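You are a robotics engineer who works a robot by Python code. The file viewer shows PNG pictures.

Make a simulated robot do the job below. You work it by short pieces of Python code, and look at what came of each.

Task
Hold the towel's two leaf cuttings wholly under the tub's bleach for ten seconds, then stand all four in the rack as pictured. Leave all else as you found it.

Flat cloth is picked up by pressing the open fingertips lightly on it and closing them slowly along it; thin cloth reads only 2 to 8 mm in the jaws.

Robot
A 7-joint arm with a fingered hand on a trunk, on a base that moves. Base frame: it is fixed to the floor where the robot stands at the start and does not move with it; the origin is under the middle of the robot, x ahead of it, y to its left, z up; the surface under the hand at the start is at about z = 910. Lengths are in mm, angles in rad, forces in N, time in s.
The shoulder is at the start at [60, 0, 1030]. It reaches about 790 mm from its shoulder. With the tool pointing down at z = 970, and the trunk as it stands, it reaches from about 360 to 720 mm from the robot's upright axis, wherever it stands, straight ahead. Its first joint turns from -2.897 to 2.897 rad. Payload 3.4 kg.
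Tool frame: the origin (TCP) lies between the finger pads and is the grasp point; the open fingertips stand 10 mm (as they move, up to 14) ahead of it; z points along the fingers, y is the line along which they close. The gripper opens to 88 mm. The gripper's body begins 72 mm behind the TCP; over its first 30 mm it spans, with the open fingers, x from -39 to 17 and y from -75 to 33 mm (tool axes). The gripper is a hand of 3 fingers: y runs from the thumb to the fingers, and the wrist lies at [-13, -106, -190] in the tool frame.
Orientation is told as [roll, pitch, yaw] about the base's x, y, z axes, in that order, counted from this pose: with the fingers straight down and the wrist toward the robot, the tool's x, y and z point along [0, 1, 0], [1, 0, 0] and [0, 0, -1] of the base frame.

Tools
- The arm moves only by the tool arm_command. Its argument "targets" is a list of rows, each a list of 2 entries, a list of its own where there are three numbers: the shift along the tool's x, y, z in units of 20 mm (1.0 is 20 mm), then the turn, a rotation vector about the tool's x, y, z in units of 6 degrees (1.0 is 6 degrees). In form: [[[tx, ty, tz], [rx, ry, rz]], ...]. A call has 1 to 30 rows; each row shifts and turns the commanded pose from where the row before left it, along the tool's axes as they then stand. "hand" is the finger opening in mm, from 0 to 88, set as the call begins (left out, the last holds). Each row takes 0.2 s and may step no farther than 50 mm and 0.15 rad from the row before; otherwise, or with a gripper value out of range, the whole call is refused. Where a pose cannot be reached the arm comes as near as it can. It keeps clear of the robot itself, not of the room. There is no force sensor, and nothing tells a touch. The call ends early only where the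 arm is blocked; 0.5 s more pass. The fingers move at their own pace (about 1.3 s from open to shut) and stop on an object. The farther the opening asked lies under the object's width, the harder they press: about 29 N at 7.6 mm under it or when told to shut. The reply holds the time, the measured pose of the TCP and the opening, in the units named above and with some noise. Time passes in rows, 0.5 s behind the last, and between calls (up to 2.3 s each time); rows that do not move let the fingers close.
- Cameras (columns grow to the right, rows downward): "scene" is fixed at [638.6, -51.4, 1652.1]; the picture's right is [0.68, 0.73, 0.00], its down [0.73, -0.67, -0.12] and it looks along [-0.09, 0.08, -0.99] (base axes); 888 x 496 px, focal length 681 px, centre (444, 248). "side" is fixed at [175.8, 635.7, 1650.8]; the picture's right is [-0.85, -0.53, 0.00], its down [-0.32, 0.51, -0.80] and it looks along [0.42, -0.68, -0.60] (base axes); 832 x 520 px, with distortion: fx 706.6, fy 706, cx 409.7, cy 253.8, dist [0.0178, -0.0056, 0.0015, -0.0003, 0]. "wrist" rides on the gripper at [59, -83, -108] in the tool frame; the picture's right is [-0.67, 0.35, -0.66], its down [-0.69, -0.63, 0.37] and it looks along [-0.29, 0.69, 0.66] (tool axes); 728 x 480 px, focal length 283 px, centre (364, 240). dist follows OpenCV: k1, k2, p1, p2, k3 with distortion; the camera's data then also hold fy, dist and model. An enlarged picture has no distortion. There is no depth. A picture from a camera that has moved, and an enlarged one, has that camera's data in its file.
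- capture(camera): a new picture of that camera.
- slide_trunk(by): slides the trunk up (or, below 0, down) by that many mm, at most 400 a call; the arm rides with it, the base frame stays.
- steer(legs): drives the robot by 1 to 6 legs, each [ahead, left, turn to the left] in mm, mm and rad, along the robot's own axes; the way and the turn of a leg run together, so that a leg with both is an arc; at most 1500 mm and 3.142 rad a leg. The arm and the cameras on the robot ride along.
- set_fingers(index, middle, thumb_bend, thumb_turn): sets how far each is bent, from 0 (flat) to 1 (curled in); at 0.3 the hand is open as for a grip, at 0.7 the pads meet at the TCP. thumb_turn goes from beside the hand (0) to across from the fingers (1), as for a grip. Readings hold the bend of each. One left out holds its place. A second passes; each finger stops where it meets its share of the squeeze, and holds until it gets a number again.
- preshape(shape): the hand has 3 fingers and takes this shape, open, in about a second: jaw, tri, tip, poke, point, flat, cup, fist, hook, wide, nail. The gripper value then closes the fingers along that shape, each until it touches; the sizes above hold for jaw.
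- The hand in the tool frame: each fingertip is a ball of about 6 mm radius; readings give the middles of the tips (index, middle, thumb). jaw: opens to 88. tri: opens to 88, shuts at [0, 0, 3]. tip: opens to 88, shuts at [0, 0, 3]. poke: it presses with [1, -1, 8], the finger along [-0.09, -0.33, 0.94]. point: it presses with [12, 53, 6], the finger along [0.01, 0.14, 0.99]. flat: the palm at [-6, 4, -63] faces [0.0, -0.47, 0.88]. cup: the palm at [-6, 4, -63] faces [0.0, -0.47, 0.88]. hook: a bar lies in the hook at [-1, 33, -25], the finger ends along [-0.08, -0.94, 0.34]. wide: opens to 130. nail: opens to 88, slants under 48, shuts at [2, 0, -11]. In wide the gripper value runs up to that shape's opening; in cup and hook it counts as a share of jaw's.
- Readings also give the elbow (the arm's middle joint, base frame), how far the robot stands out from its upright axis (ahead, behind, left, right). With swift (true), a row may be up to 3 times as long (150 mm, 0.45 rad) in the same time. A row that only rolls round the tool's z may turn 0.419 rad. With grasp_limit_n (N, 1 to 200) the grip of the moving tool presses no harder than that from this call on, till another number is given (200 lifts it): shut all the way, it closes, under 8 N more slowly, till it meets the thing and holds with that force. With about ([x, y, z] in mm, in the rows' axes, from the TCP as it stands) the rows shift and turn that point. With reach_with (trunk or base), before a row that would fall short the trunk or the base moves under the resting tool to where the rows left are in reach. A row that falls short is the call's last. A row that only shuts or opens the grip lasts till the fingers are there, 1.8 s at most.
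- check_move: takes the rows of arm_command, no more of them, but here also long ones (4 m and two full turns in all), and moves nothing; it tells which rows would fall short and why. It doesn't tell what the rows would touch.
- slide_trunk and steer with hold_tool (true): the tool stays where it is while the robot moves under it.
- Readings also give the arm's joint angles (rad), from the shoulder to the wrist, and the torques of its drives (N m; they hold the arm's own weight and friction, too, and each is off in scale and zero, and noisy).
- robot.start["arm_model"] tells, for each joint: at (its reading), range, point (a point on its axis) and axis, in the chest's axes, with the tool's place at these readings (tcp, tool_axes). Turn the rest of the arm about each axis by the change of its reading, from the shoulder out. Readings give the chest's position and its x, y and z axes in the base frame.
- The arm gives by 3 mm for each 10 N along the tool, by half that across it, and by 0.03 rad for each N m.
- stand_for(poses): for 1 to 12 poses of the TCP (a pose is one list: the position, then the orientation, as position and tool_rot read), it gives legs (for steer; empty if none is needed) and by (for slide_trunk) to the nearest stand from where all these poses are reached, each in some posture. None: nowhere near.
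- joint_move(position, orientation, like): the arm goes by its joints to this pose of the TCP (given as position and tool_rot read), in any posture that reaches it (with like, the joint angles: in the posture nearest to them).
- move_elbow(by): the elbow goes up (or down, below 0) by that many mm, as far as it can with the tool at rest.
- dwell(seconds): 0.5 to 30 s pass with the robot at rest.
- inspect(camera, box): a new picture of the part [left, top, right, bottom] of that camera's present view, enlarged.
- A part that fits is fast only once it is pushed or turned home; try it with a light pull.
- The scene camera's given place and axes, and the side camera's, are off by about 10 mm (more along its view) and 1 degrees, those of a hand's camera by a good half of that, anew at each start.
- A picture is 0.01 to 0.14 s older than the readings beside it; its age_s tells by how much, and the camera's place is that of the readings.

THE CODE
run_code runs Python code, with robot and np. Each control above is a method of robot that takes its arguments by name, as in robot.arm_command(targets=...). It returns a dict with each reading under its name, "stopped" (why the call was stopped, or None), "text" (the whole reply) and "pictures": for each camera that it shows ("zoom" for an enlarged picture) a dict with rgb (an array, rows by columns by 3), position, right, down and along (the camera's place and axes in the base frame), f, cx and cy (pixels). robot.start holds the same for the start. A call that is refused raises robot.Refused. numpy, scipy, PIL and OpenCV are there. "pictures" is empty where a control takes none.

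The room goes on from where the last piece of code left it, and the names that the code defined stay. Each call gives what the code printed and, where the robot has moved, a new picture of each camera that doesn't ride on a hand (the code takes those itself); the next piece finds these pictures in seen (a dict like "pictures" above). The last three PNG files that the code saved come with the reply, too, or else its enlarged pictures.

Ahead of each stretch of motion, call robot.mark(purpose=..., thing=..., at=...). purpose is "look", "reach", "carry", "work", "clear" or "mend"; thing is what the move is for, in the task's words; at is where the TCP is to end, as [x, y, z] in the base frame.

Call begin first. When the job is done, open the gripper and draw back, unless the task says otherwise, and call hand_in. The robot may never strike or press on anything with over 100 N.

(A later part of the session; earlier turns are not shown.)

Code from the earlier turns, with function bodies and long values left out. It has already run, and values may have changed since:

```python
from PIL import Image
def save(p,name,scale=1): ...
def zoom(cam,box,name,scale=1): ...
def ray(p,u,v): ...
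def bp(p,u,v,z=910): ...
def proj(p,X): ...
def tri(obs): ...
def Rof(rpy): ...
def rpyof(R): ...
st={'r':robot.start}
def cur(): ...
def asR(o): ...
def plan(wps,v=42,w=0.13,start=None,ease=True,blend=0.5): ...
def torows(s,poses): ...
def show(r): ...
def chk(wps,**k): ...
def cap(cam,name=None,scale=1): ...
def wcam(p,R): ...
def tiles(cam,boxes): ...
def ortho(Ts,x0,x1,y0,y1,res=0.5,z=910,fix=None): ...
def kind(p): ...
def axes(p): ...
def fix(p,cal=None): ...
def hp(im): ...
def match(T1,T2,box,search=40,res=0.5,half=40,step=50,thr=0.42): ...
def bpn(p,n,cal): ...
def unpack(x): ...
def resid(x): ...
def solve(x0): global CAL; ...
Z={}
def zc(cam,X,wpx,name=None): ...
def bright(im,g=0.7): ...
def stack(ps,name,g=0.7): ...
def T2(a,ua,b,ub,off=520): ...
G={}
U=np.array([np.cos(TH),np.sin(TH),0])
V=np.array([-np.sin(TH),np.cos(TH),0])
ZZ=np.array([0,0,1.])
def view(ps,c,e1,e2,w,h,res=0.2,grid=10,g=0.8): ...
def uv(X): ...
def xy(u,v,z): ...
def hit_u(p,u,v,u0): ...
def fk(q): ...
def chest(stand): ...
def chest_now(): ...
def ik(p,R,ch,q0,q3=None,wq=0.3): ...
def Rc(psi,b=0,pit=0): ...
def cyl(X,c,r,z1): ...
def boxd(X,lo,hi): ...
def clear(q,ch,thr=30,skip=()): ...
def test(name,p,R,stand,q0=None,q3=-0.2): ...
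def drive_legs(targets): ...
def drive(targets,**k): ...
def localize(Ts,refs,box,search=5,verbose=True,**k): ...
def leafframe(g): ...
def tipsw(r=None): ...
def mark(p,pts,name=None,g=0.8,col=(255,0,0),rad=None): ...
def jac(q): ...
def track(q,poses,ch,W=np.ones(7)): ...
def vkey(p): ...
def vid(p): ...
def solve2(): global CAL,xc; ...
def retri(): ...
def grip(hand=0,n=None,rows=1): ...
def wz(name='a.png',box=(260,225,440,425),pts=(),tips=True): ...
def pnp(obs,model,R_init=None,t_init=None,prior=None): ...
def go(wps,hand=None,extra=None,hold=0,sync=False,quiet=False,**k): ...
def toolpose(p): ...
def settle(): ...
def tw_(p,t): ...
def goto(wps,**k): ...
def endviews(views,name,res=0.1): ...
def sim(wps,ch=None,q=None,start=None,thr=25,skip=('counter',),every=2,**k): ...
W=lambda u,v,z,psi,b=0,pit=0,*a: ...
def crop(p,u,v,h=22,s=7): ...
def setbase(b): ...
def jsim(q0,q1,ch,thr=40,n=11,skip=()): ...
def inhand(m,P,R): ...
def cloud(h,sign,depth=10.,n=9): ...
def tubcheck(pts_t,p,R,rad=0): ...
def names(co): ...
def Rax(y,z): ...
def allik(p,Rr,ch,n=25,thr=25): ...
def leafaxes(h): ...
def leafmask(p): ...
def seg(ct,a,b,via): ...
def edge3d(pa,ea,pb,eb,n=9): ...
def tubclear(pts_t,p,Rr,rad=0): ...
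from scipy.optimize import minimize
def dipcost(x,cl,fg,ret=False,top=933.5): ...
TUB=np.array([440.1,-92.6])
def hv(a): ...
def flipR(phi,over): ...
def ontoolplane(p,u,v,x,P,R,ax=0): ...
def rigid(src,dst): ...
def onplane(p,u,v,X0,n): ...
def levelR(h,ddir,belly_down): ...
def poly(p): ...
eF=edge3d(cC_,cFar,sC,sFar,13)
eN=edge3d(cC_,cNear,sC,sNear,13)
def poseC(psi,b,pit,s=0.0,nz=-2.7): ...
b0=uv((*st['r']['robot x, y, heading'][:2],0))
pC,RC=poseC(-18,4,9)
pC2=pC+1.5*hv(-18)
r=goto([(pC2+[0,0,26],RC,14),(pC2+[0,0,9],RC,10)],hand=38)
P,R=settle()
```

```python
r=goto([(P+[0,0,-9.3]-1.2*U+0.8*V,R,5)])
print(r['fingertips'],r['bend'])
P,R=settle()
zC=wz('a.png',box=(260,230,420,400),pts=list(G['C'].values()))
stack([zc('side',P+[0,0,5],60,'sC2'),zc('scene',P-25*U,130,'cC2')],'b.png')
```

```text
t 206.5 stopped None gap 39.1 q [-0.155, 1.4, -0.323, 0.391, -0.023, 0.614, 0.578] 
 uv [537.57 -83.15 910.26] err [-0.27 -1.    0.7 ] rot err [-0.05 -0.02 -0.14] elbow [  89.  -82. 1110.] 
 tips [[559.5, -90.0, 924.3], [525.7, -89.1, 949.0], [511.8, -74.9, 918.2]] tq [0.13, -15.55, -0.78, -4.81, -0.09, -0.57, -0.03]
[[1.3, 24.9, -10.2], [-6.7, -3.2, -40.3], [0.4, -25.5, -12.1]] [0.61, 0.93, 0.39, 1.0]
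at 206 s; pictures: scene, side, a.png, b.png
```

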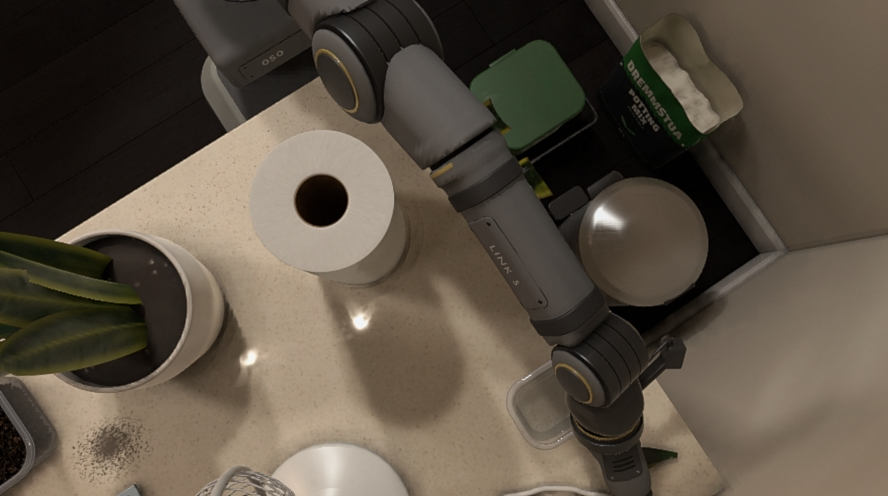

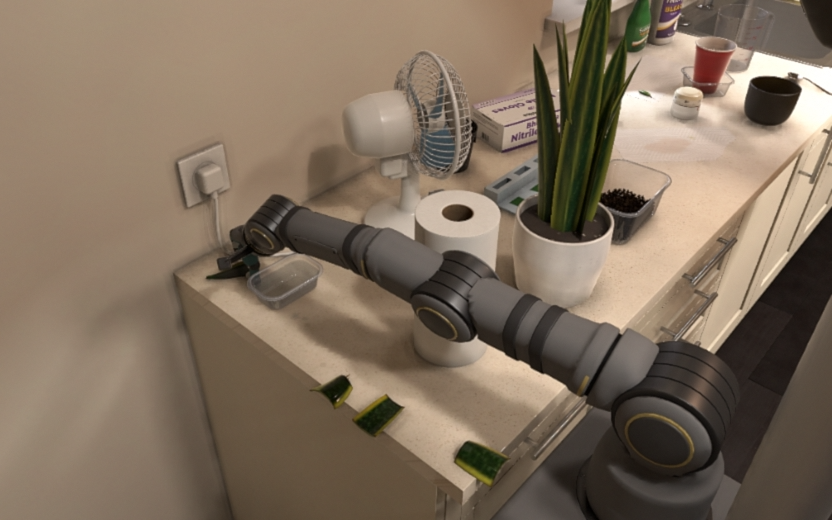

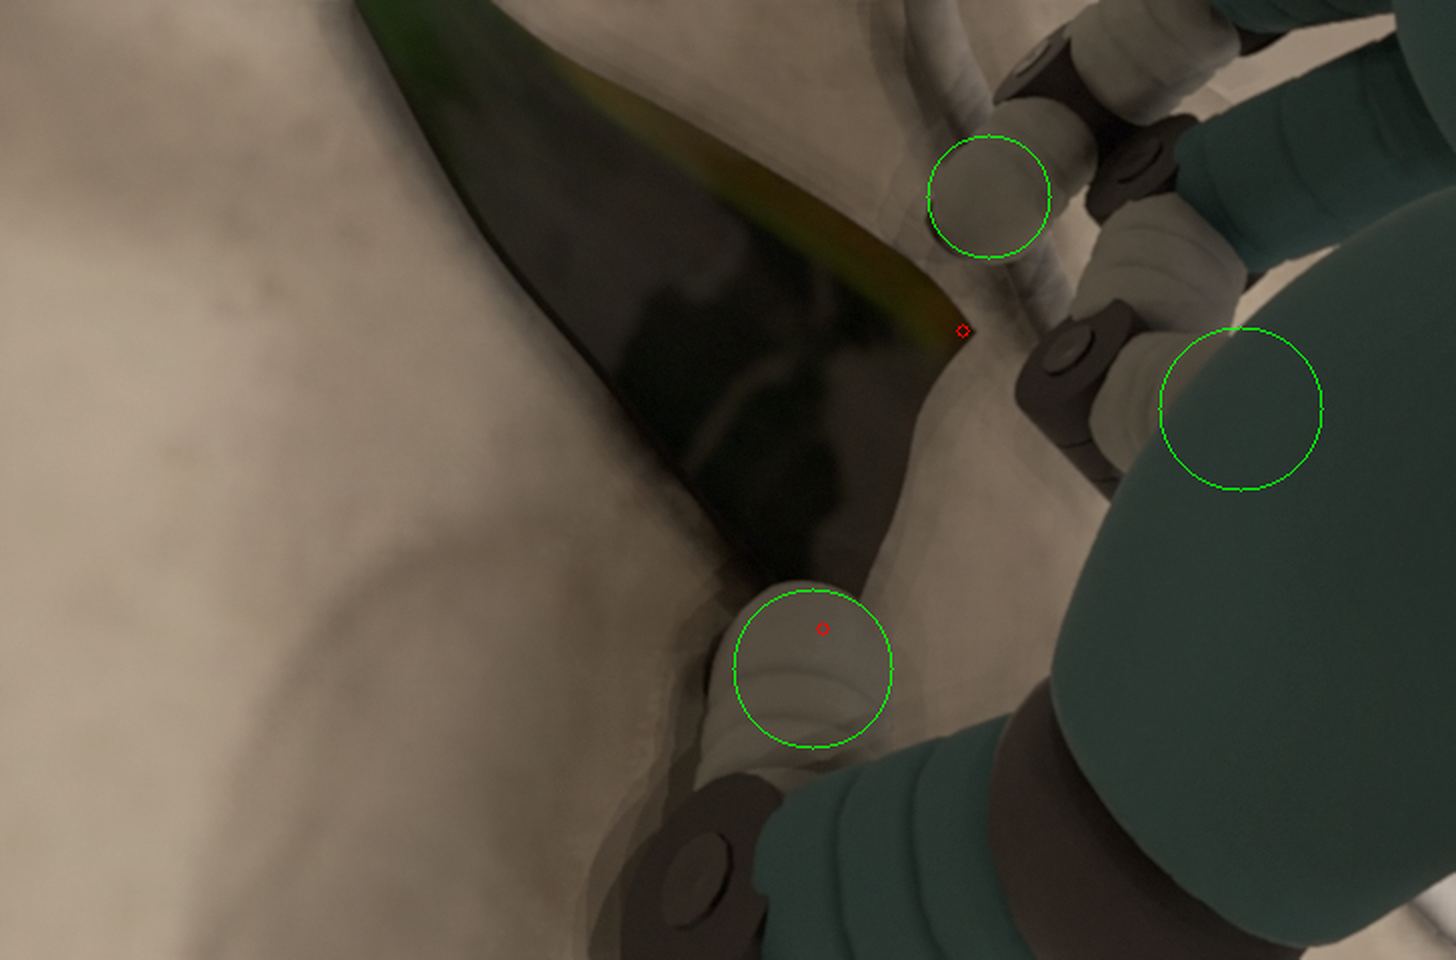

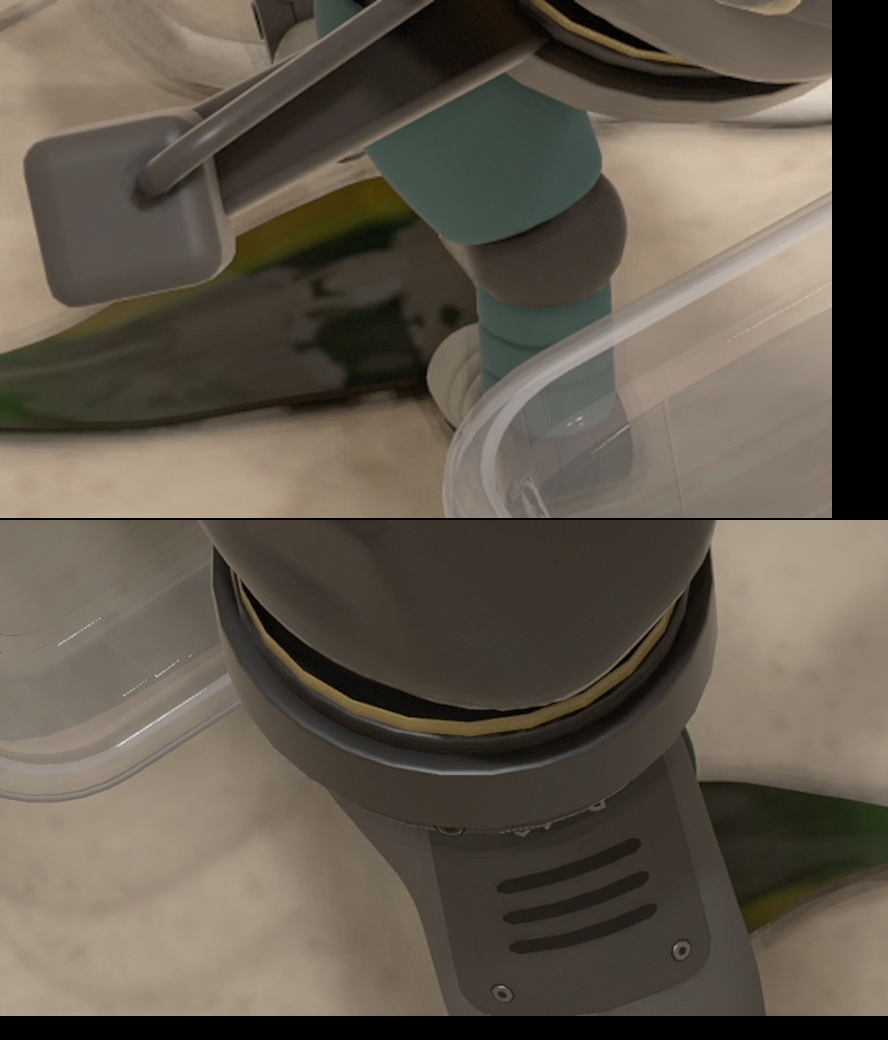

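```python
r=goto([(P+[0,0,-2.0]+1.0*hv(72),R,5)],ease=False)
print(r['fingertips'],r['bend'])
P,R=settle()
zC=wz('a.png',box=(300,250,400,330),pts=list(G['C'].values()),tips=False)
```

```text
t 207.3 stopped None gap 38.5 q [-0.152, 1.412, -0.323, 0.37, -0.023, 0.623, 0.578] 
 uv [536.68 -81.32 911.  ] err [-1.2   0.88  2.74] rot err [0.03 0.01 0.1 ] elbow [  89.  -85. 1108.] 
 tips [[558.7, -88.1, 925.0], [524.8, -87.3, 949.8], [510.9, -73.1, 919.0]] tq [-0.13, -12.88, -0.33, -4.2, 0.05, -0.25, 0.02]
[[1.3, 24.9, -10.2], [-6.7, -3.2, -40.3], [0.4, -25.5, -12.1]] [0.61, 0.93, 0.4, 1.0]
at 207 s; pictures: scene, side, a.png
```

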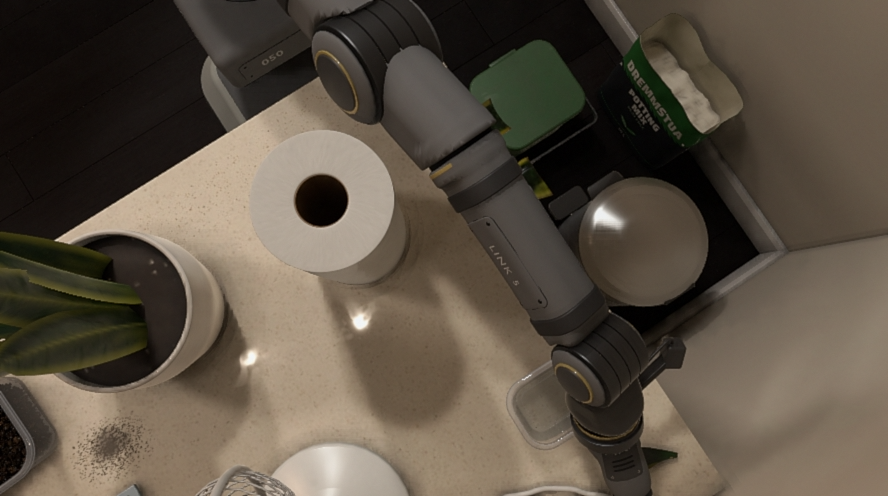

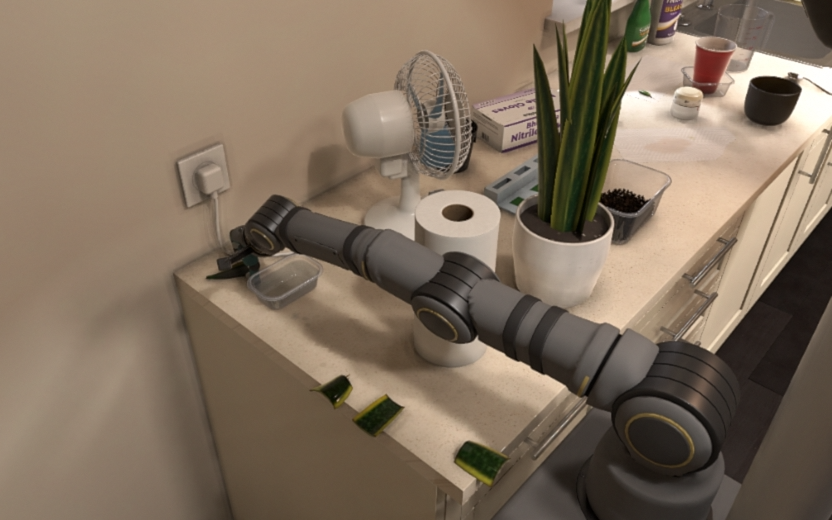

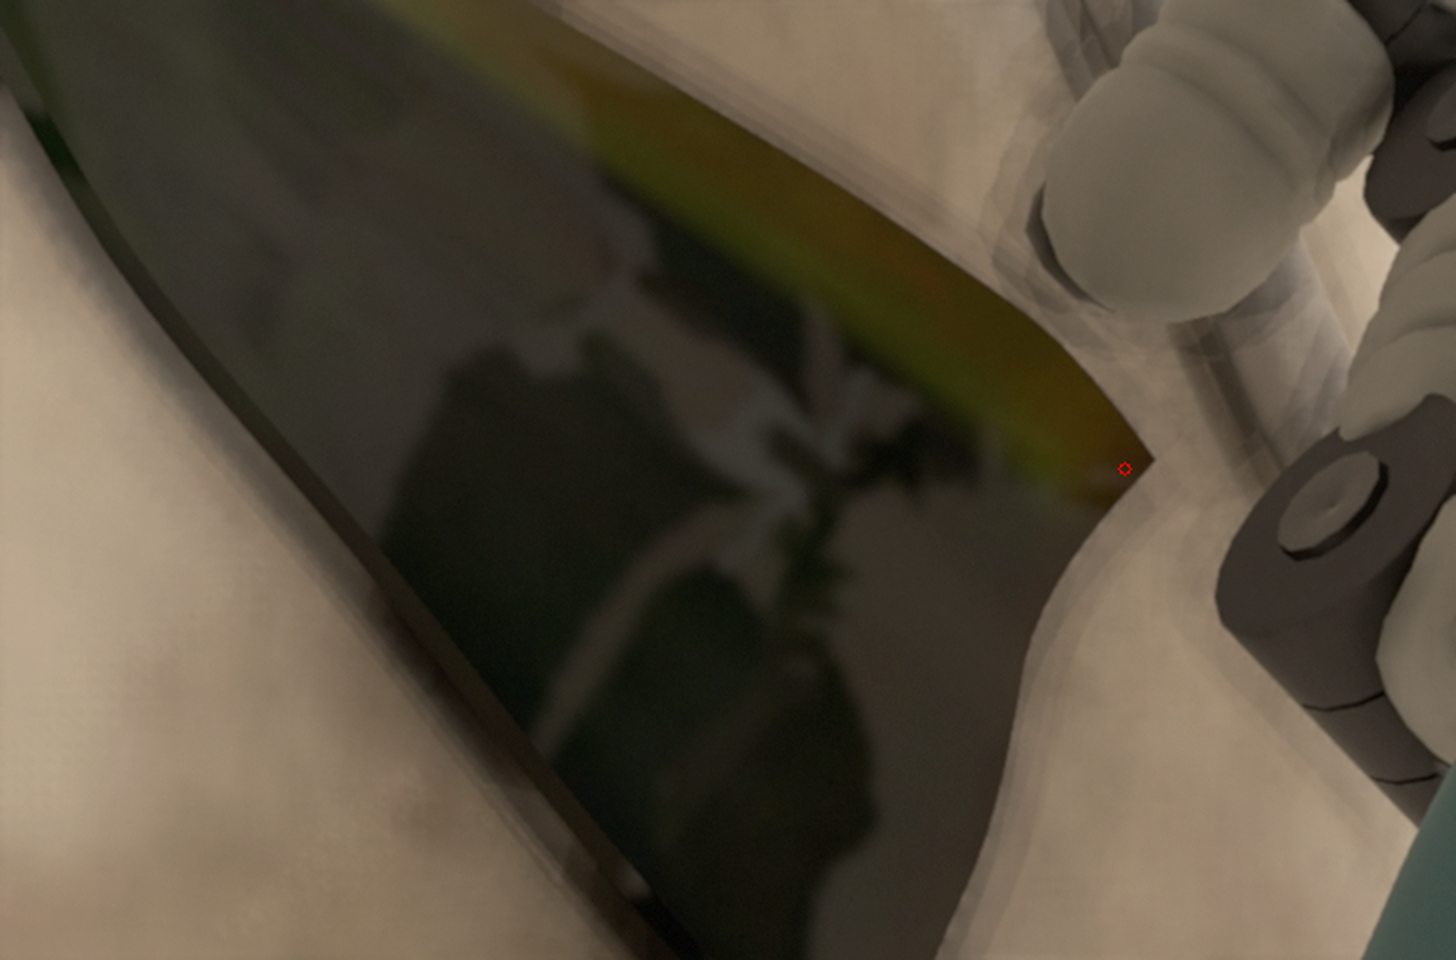

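```python
r=grip(22,5,5)
P,R=settle();print(r['joint torques'])
zC=wz('a.png',box=(260,230,420,400),pts=list(G['C'].values()),tips=False)
stack([zc('side',P+[0,0,5]+15*V,80,'sC2'),zc('scene',P+20*V,130,'cC2')],'b.png')
```

```text
t 209.1 pos [902.0, -12.5, 909.0] rot [0.07, -0.157, -0.506] gap 27.0 stopped None 
 q [-0.154, 1.414, -0.323, 0.368, -0.023, 0.623, 0.581] elbow [463.8, 66.9, 1108.4] base [143.3, 92.0, -0.185] trunk [-571.0, 19.0]
[[1.9, 19.0, -9.5], [-7.4, -2.6, -46.6], [1.0, -21.1, -11.1]] [0.69, 0.99, 0.5, 1.0] [array([552.59, -85.61, 921.46]), array([523.19, -88.19, 954.  ]), array([514.52, -73.79, 916.71])]
[0.38, -12.88, -0.65, -3.81, -0.09, -0.12, -0.04]
at 209 s; pictures: scene, side, a.png, b.png
```

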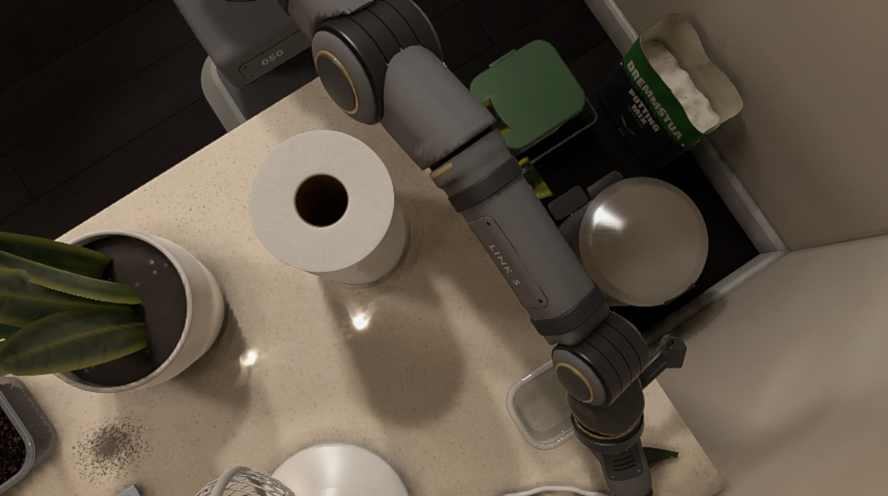

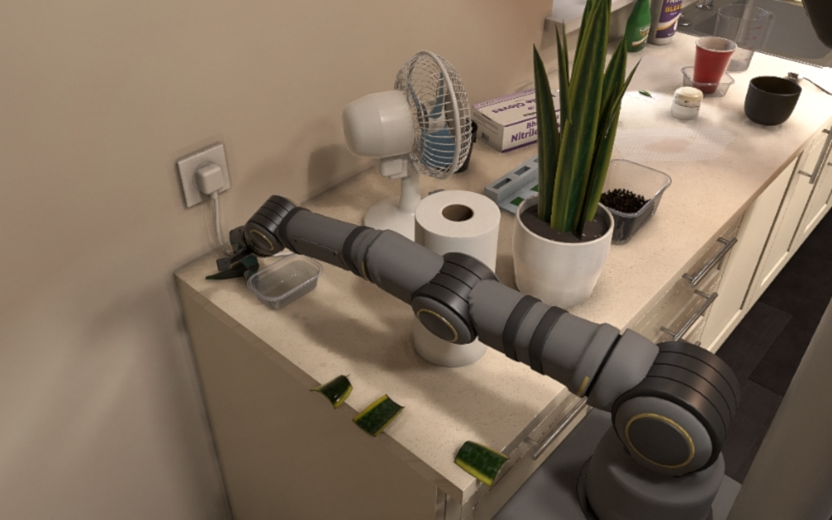

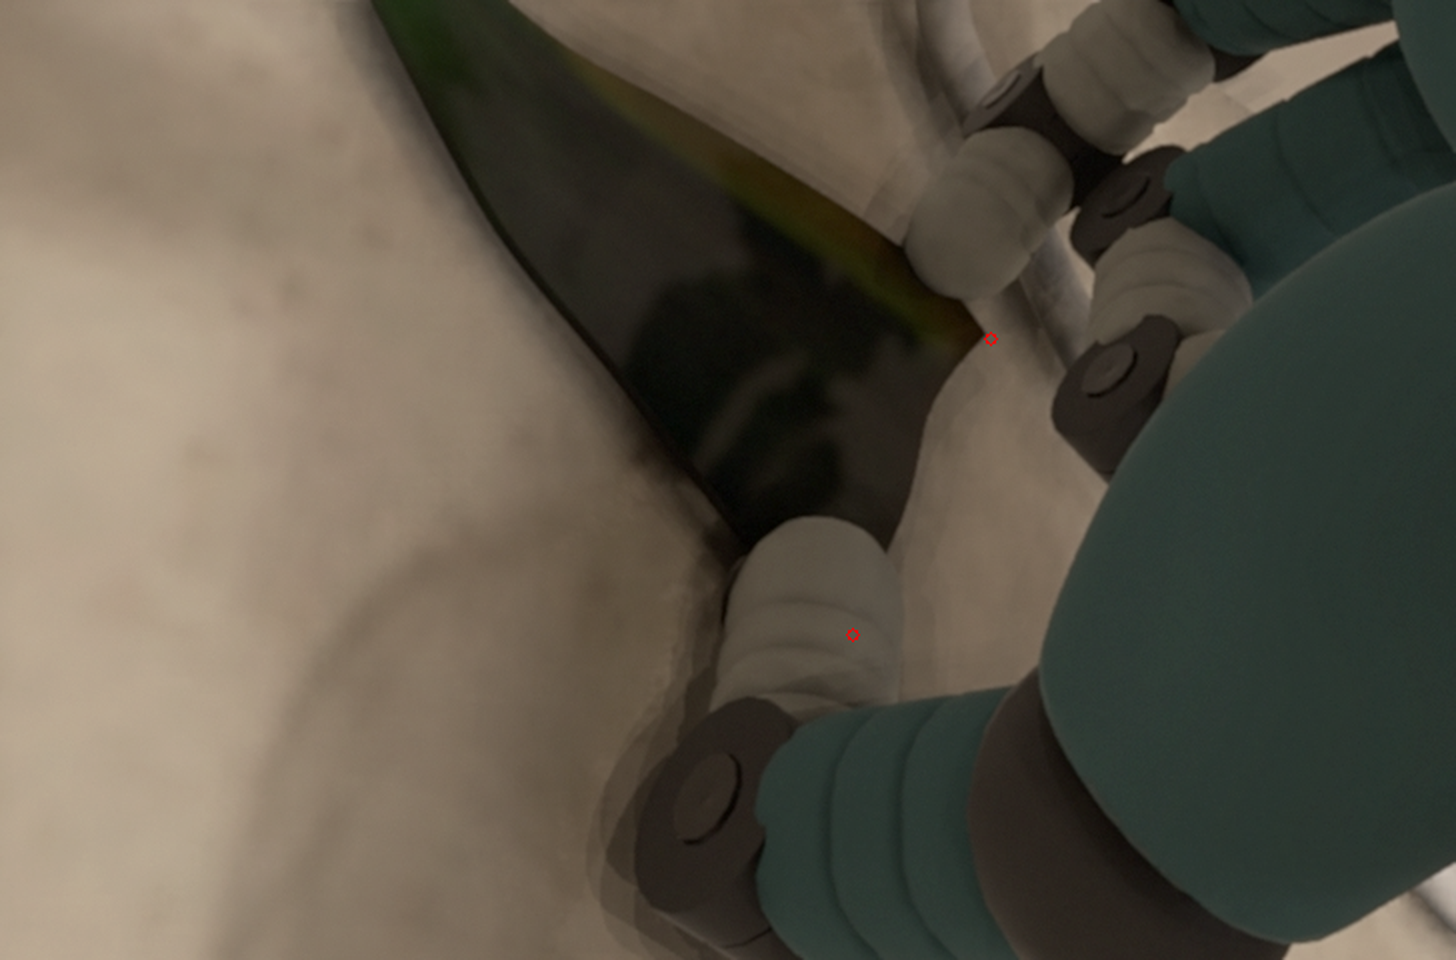

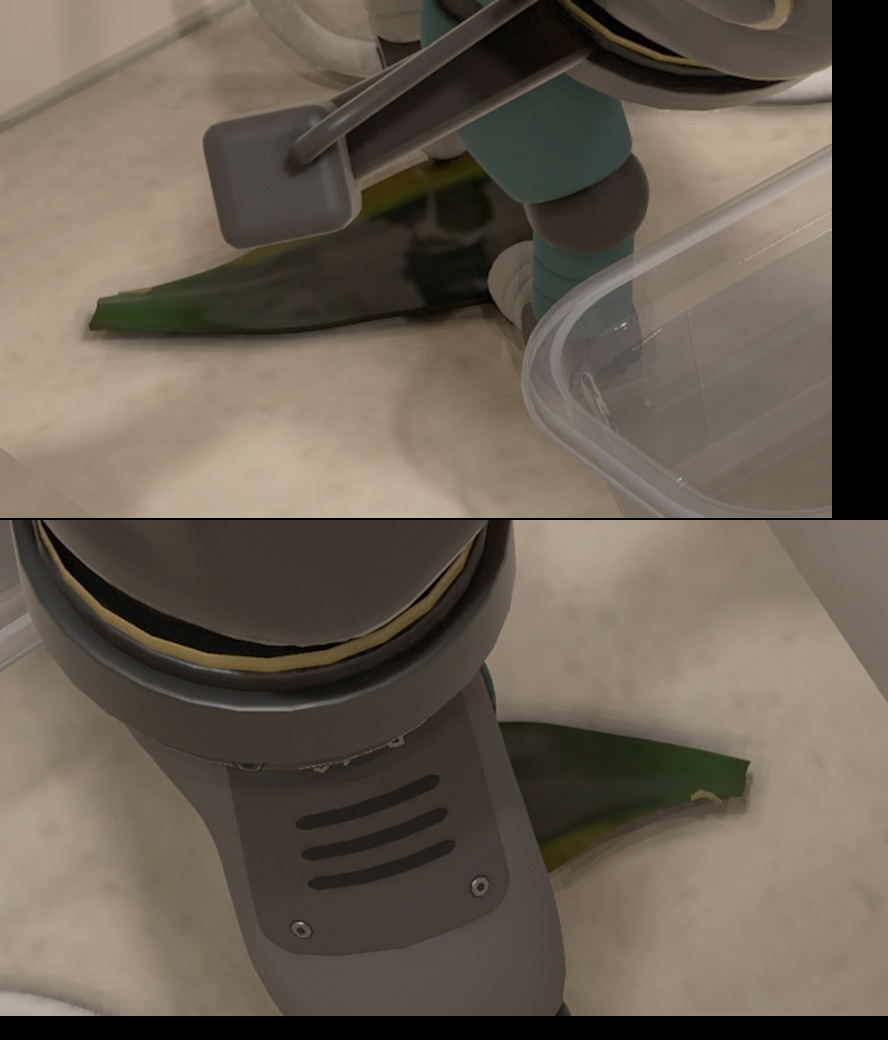

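```python
z2=wz('b.png',box=(345,255,395,300),pts=[],tips=False)
robot.mark(purpose='carry',thing='pointed leaf cutting',at=[float(x) for x in xy(441,-110,930)])
r=goto([(P+[0,0,9],R,5)],ease=False,hold=1)
print(r['fingertips'],r['bend'])
P,R=settle()
zC=wz('a.png',box=(220,200,420,400),pts=list(G['C'].values()),tips=False)
stack([zc('side',P+[0,0,5]+15*V,80,'sC2'),zc('scene',P+20*V,130,'cC2')],'c.png')
```

```text
t 209.9 stopped None gap 26.5 q [-0.155, 1.389, -0.321, 0.391, -0.023, 0.623, 0.574] 
 uv [536.48 -81.84 916.78] err [-1.41 -0.99 -1.29] rot err [-0.03  0.03 -0.07] elbow [  90.  -84. 1111.] 
 tips [[553.0, -87.3, 929.5], [523.9, -88.8, 961.8], [515.2, -74.4, 924.5]] tq [0.13, -15.49, -0.76, -4.84, -0.1, -0.42, -0.04]
[[0.8, 19.1, -9.8], [-7.4, -2.6, -46.6], [1.0, -21.1, -11.1]] [0.7, 0.99, 0.5, 1.0]
at 210 s; pictures: scene, side, b.png, a.png, c.png
```

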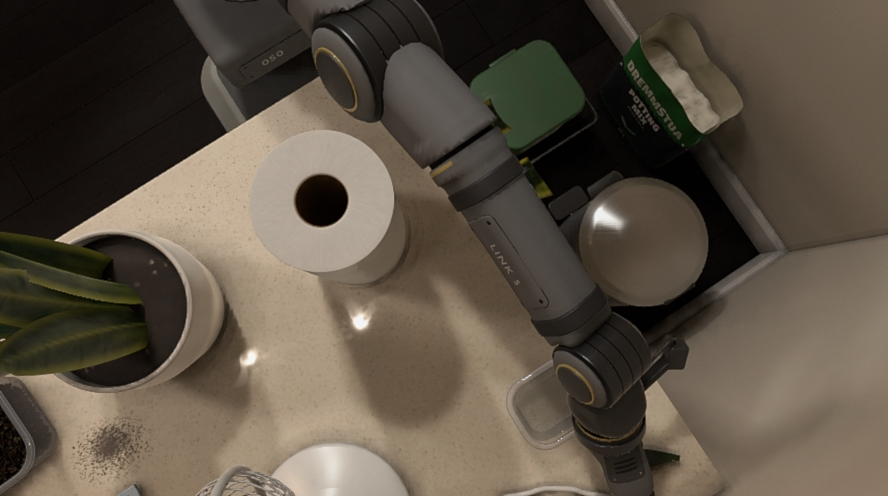

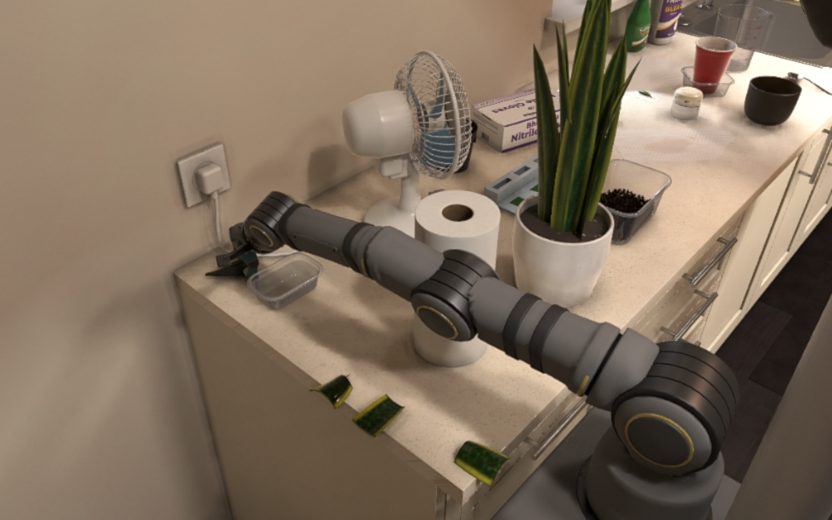

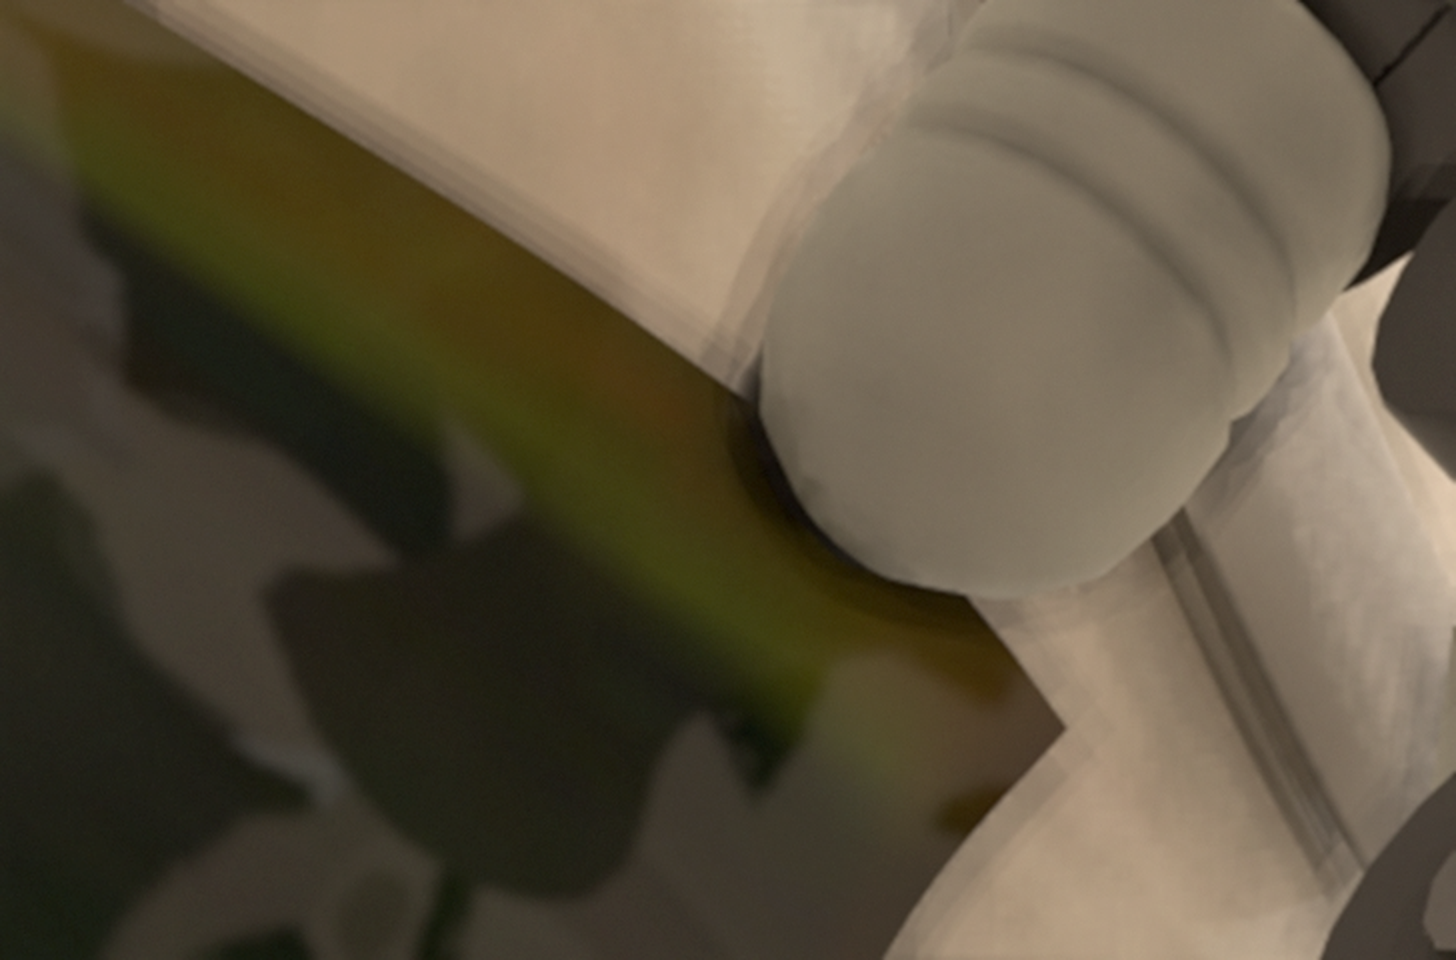

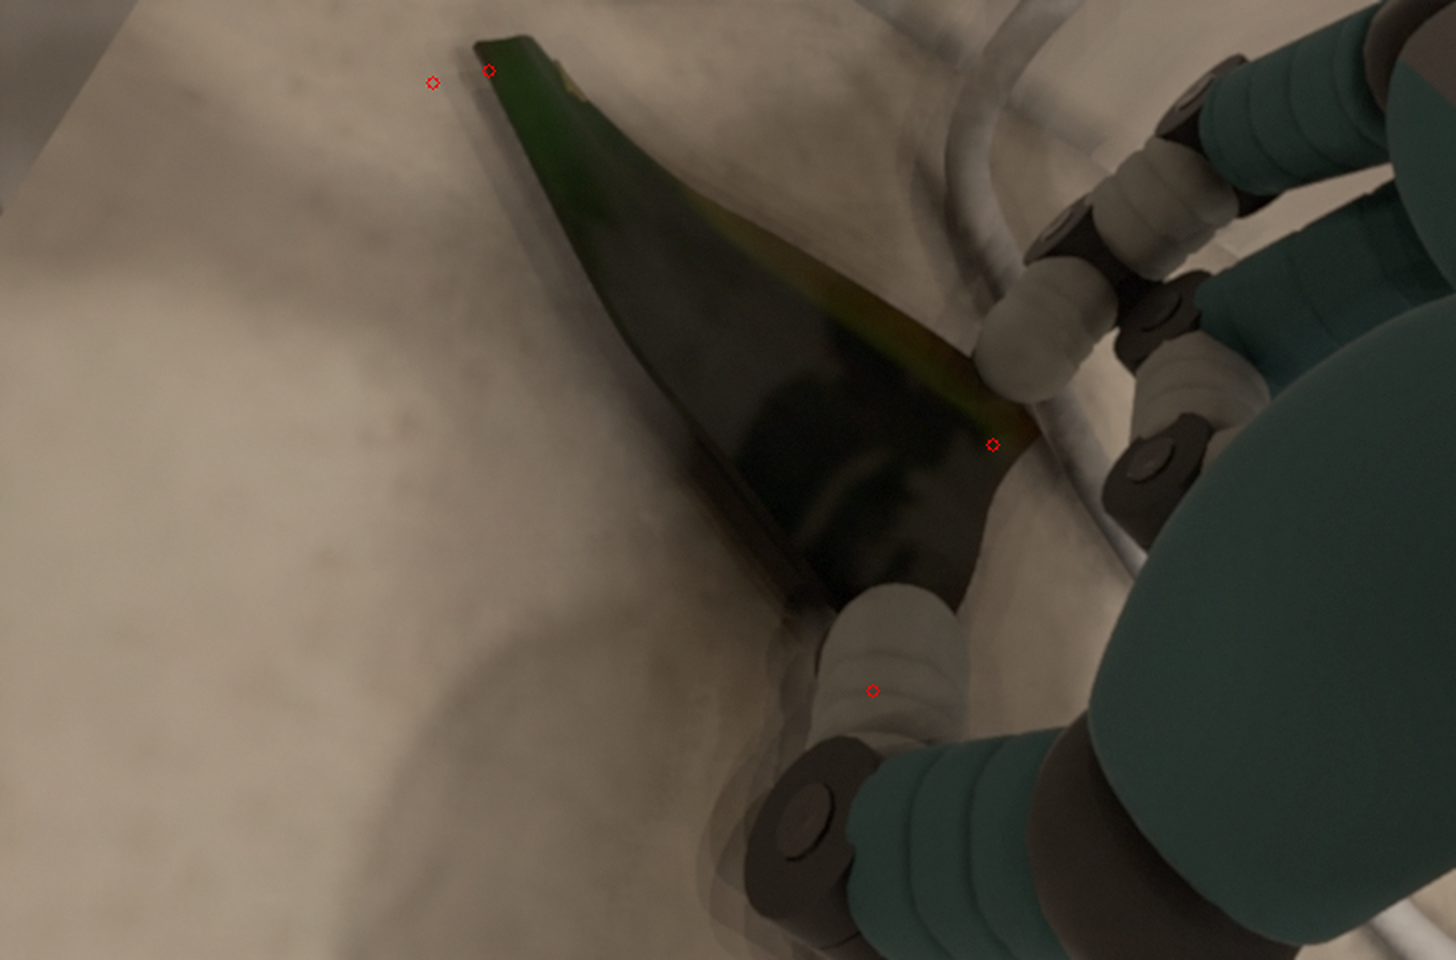

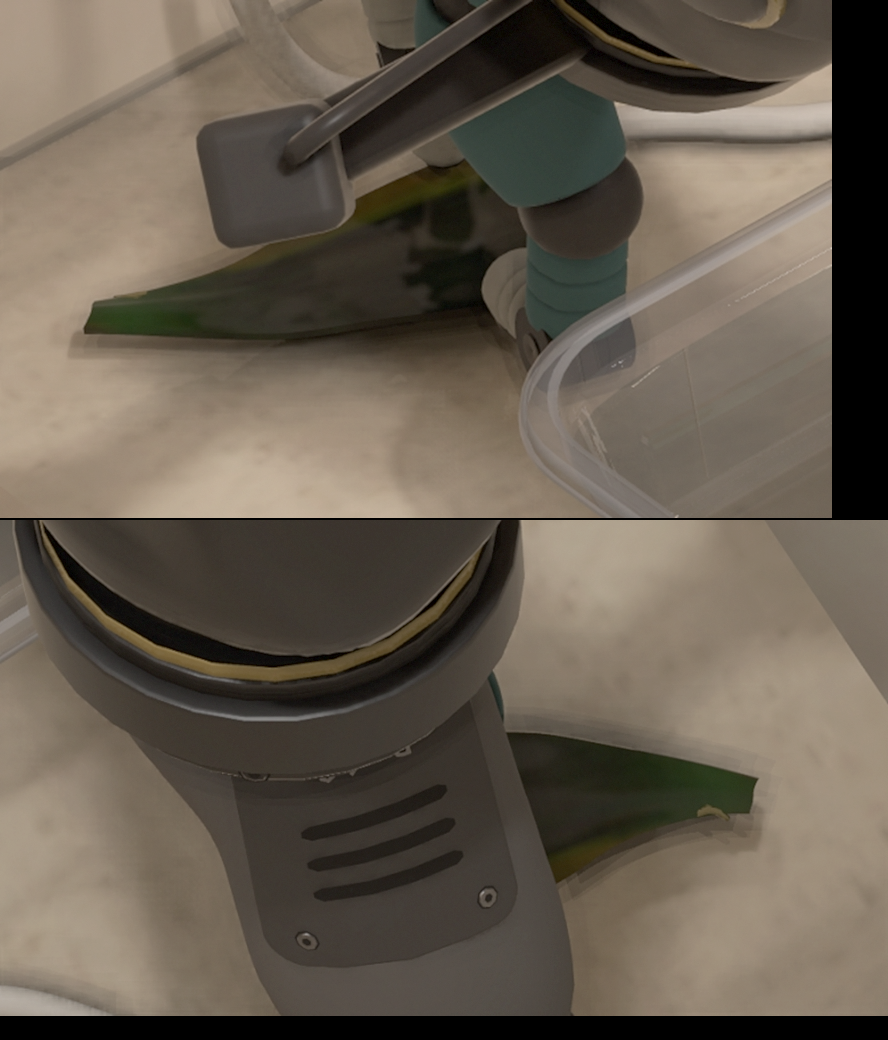

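```python
mC=dict(G['C'])
for i in range(13): mC['F%d'%i]=eF[i];mC['N%d'%i]=eN[i]
for i in range(13):
    k_=eN[i]*.35+eF[i]*.65;k_[2]=max(910,min(eN[i][2],eF[i][2])-2) if i>7 else 910;mC['k%d'%i]=k_
obs=[(zC,'tl',237,22.5),(zC,'tr',263.5,18),(zC,'br',521.5,216),(Z['sC2'],'tl',85,332),(Z['sC2'],'tr',94,303),(Z['cC2'],'tl',758,259),(Z['cC2'],'tr',749,292)]
m=pnp(obs,mC,t_init=np.mean([G['C'][k] for k in ('tl','tr','bl','br')],0)+[0,0,7],prior=[.02,.02,.02,.1,.1,.1]);hC=inhand(m,P,R)
for k in ('tl','tr','bl','br','F1','F2','F3','N1','N2','N3'): print(k,uv(m[k]),hC[k])
z3=wz('a.png',box=(345,255,395,300),pts=[],tips=False)
for px in ((375,220),(395,250),(420,278)): print([ontoolplane(z2,*px,x,*settle()).round(1).tolist() for x in (-2,1,4)])
```

```text
pnp res mm [-0.4, -0.08, -0.17, -0.05, -0.02, -0.0, -0.24, -0.25, -0.16, -0.29, -0.55, -0.12, -0.26, 0.16] x [-0.24, 0.18, -0.03, -1.02, 1.06, -1.87]
tl [563.65 -22.44 918.81] [64.87  7.04  3.55]
tr [566.72 -26.72 920.58] [61.87 11.53  2.26]
bl [516.66 -78.98 920.74] [ -3.12 -18.84  -7.21]
br [546.47 -92.35 925.84] [-6.29 14.08 -7.4 ]
F1 [549.57 -89.   925.35] [-2.19 15.84 -6.34]
F2 [552.47 -84.7  923.99] [ 2.69 17.   -4.44]
F3 [554.98 -79.65 922.42] [ 8.15 17.51 -2.39]
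N1 [517.69 -75.54 920.17] [  0.42 -19.05  -6.42]
N2 [519.8  -71.55 919.35] [  4.79 -18.46  -5.19]
N3 [522.82 -67.2  918.99] [  9.83 -17.06  -4.26]
[[-2.0, 27.2, 15.1], [1.0, 22.4, 9.8], [4.0, 17.5, 4.4]]
[[-2.0, 23.6, 11.7], [1.0, 18.9, 6.5], [4.0, 14.2, 1.4]]
[[-2.0, 20.2, 8.1], [1.0, 15.6, 3.1], [4.0, 11.1, -1.9]]
at 210 s; pictures: a.png
```

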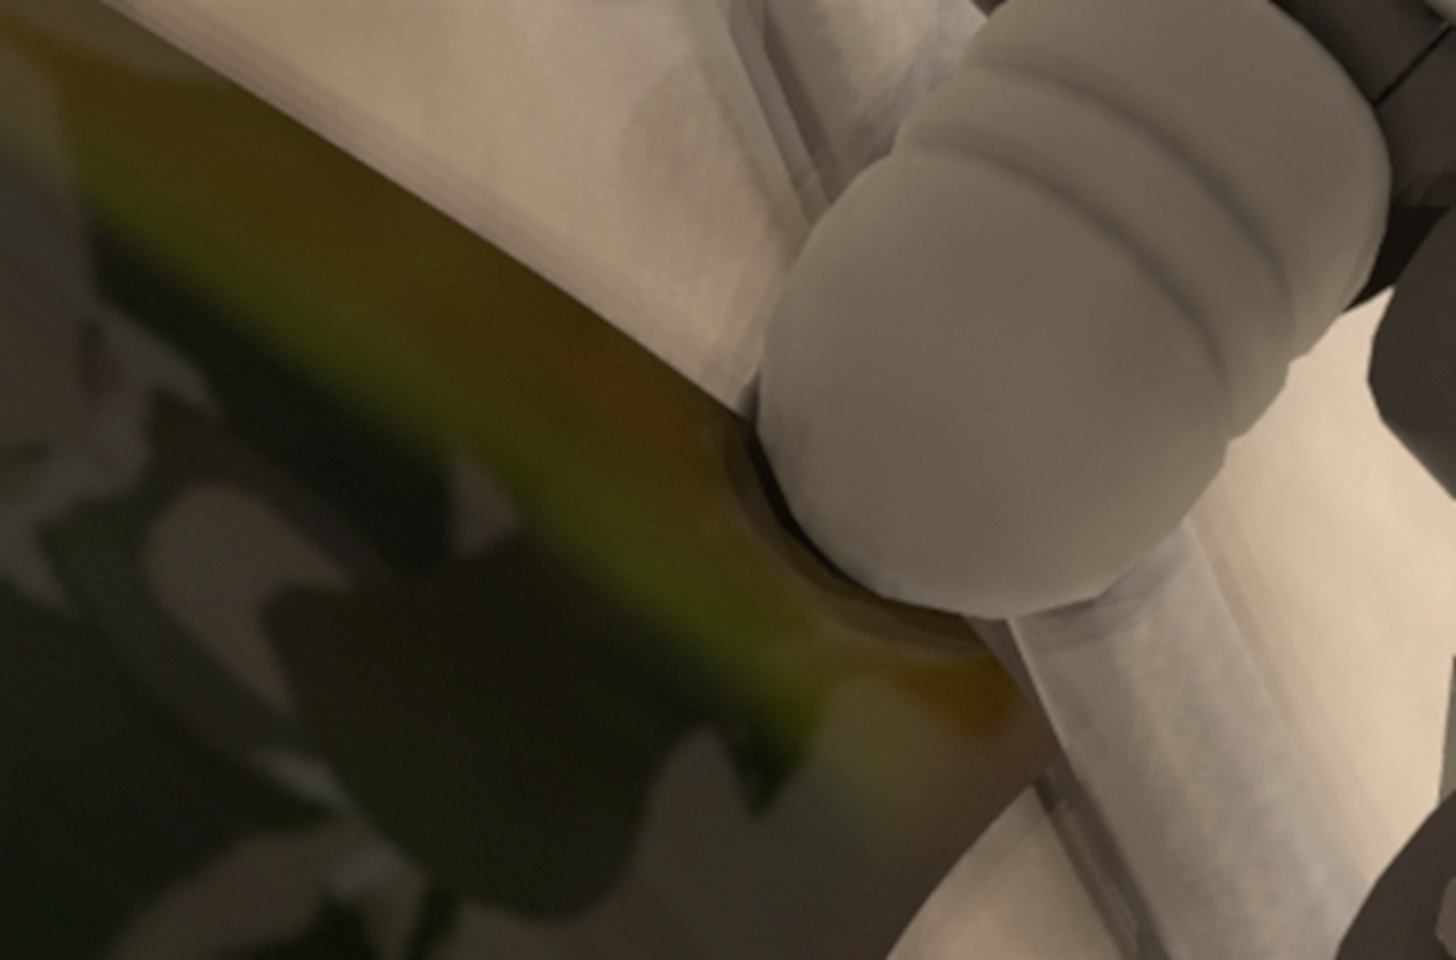

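```python
P,R=settle()
tIP=ontoolplane(zC,402,410,9,P,R);iD=ontoolplane(zC,531,112.5,7.5,P,R);iP=ontoolplane(zC,597,44,9,P,R);print(tIP,iD,iP,ontoolplane(zC,575,230,-1,P,R))
tt=np.array([1,-21.1,-11.1]);it=np.array([.8,19.1,-9.8]);tIP[0]=0.7;iD[0]=1;iP[0]=2
fing=[(tt+(tIP-tt)*s,6.5+s) for s in np.linspace(0,1,7)]+[(tIP+np.array([0,-2,-28])*s,7.5) for s in (.3,.6,1)]+[(it+(iD-it)*s,6+.5*s) for s in np.linspace(0,1,5)]+[(iD+(iP-iD)*s,6.8) for s in np.linspace(.2,1,5)]
FP=np.array([f[0] for f in fing]);FR=np.array([f[1] for f in fing]);clC=np.array(list(hC.values()))
def tubsd(X):
    a=np.radians(-1.2);d=X[:,:2]-TUB;du=d[:,0]*np.cos(a)+d[:,1]*np.sin(a);dv=-d[:,0]*np.sin(a)+d[:,1]*np.cos(a);z=np.minimum(X[:,2],944)
    hw=np.interp(z,[913,936,944],[26,31.1,33.5]);hl=np.interp(z,[913,936,944],[46.5,52.5,53.8]);rc=17
    ex,ey=np.abs(du)-(hw-rc),np.abs(dv)-(hl-rc)
    sd=rc-(np.hypot(np.maximum(ex,0),np.maximum(ey,0))+np.minimum(np.maximum(ex,ey),0))
    return np.where(X[:,2]>944,np.hypot(np.maximum(sd,0),X[:,2]-944),sd*0.98)
A_=np.c_[U,V,ZZ]
def uvs(X): return (X-xy(0,0,0))@A_
SH=uv(st['r']['chest position'])+[60,0,0]
def dipC(x,ret=False,top=933.8):
    p=xy(*x[:3]);Rd=Rc(*x[3:]);L=uvs(p+clC@Rd.T);F=uvs(p+FP@Rd.T);wr=uv(p+Rd@np.array([-13,-106,-190.]))
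    a=tubsd(L).min();f=tubsd(F)-FR
    if ret: return np.round([a,f[:10].min(),f[10:].min(),L[:,2].min(),L[:,2].max()],1).tolist(),wr.round()
    return -min(a,f.min())+3*max(0,L[:,2].max()-top)+2*max(0,915-L[:,2].min())+0.5*max(0,np.linalg.norm(wr-SH)-568)+0.1*max(0,vlim-wr[1])
for vlim in (-100,-140,-180):
  for psi in (-35,-15,15,35):
    x0=np.array([441,-112,926,psi,0,0.])
    s=minimize(dipC,x0,method='Nelder-Mead',options=dict(initial_simplex=np.vstack([x0,x0+np.diag([3,3,2,6,6,6])]),maxfev=1500))
    s=minimize(dipC,s.x,method='Nelder-Mead',options=dict(initial_simplex=np.vstack([s.x,s.x+np.diag([2,2,1,4,4,4])]),maxfev=1500))
    print(vlim,s.x.round(1).tolist(),round(-s.fun,1),*dipC(s.x,True))
```

```text
[  9.   -40.98 -19.86] [  7.5   30.2  -16.14] [  9.    43.24 -32.44] [ -1.    -2.11 -32.38]
-100 [438.2, -111.0, 925.4, -25.5, 5.1, -4.7] -5.2 [-5.2, -5.2, -5.2, 924.2, 933.8] [ 344. -100. 1122.]
-100 [442.5, -110.9, 926.4, -20.2, 1.3, -1.0] -5.6 [-5.6, -5.6, -5.6, 921.7, 933.8] [ 340.  -92. 1118.]
-100 [439.8, -105.7, 925.9, -23.1, 6.0, -3.3] -5.0 [-5.0, -5.0, -4.7, 925.6, 933.8] [ 339.  -99. 1119.]
-100 [443.8, -108.1, 925.8, 33.6, -4.2, -1.8] -9.6 [-3.3, -3.3, -3.3, 915.0, 933.8] [ 360. -163. 1119.]
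-140 [437.3, -111.8, 924.8, -27.0, 8.0, -7.1] -4.9 [-4.9, -4.9, -4.9, 925.2, 933.8] [ 346. -111. 1123.]
-140 [442.1, -114.0, 926.7, -16.1, 8.9, -1.3] -5.5 [1.0, -5.5, -5.5, 927.7, 933.8] [ 333. -127. 1115.]
-140 [441.6, -101.9, 926.5, 5.4, 4.7, -1.2] -5.7 [-5.7, -5.7, -5.7, 925.2, 933.8] [ 343. -140. 1117.]
-140 [443.8, -108.1, 925.8, 33.6, -4.2, -1.8] -5.6 [-3.3, -3.3, -3.3, 915.0, 933.8] [ 360. -163. 1119.]
-180 [437.3, -111.8, 924.8, -27.0, 8.0, -7.1] -4.9 [-4.9, -4.9, -4.9, 925.2, 933.8] [ 346. -111. 1123.]
-180 [442.1, -114.0, 926.7, -16.1, 8.9, -1.3] -5.5 [1.0, -5.5, -5.5, 927.7, 933.8] [ 333. -127. 1115.]
-180 [438.4, -100.4, 925.9, 22.1, 8.1, -3.9] -4.7 [-4.7, -4.7, -4.7, 926.5, 933.8] [ 368. -173. 1119.]
-180 [445.7, -110.1, 925.4, 37.1, -4.3, 1.4] -2.7 [-2.7, -2.7, -2.7, 915.0, 933.6] [ 357. -176. 1113.]
at 210 s; pictures: none, as the robot has not moved
```

```python
def tri2(obs):
    A=np.zeros((3,3));b=np.zeros(3)
    for p,u,v in obs:
        o,d=ray(fix(p),u,v);d=d/np.linalg.norm(d);Q=np.eye(3)-np.outer(d,d);A+=Q;b+=Q@o
    return np.linalg.solve(A,b)
X=tri2([(zC,402,410),(Z['sC2'],531,343)]);print('thumb IP pin',R.T@(X-P))
for nm,px,tip in (('iDIP',(531,112.5),it),('iPIP',(597,44),it),('tIP',(402,410),tt)):
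    print(nm,[(x,ontoolplane(zC,*px,x,P,R)[1:].round(1).tolist(),round(np.linalg.norm(ontoolplane(zC,*px,x,P,R)[1:]-tip[1:]),1)) for x in (5,6,7,8,9,10,11)])
za=wz('a.png',box=(350,205,450,300),pts=[],tips=True)
zb=wz('b.png',box=(300,310,420,400),pts=[],tips=True)
Image.fromarray(bright(zc('side',xy(430,-300,1130),260)['rgb'],0.8)).resize((1248,780)).save('c.png')
```

```text
thumb IP pin [  7.89 -40.2  -17.86]
iDIP [(5, [35.2, -11.9], np.float64(16.2)), (6, [33.2, -13.6], np.float64(14.6)), (7, [31.2, -15.3], np.float64(13.3)), (8, [29.2, -17.0], np.float64(12.4)), (9, [27.2, -18.7], np.float64(12.0)), (10, [25.2, -20.3], np.float64(12.2)), (11, [23.3, -22.0], np.float64(12.9))]
iPIP [(5, [52.4, -26.7], np.float64(37.3)), (6, [50.1, -28.2], np.float64(36.0)), (7, [47.8, -29.6], np.float64(34.9)), (8, [45.5, -31.0], np.float64(33.9)), (9, [43.2, -32.4], np.float64(33.1)), (10, [40.9, -33.9], np.float64(32.5)), (11, [38.7, -35.3], np.float64(32.1))]
tIP [(5, [-38.2, -13.2], np.float64(17.2)), (6, [-38.9, -14.9], np.float64(18.2)), (7, [-39.6, -16.5], np.float64(19.3)), (8, [-40.3, -18.2], np.float64(20.5)), (9, [-41.0, -19.9], np.float64(21.7)), (10, [-41.7, -21.5], np.float64(23.1)), (11, [-42.4, -23.2], np.float64(24.5))]
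at 210 s; pictures: a.png, b.png, c.png
```

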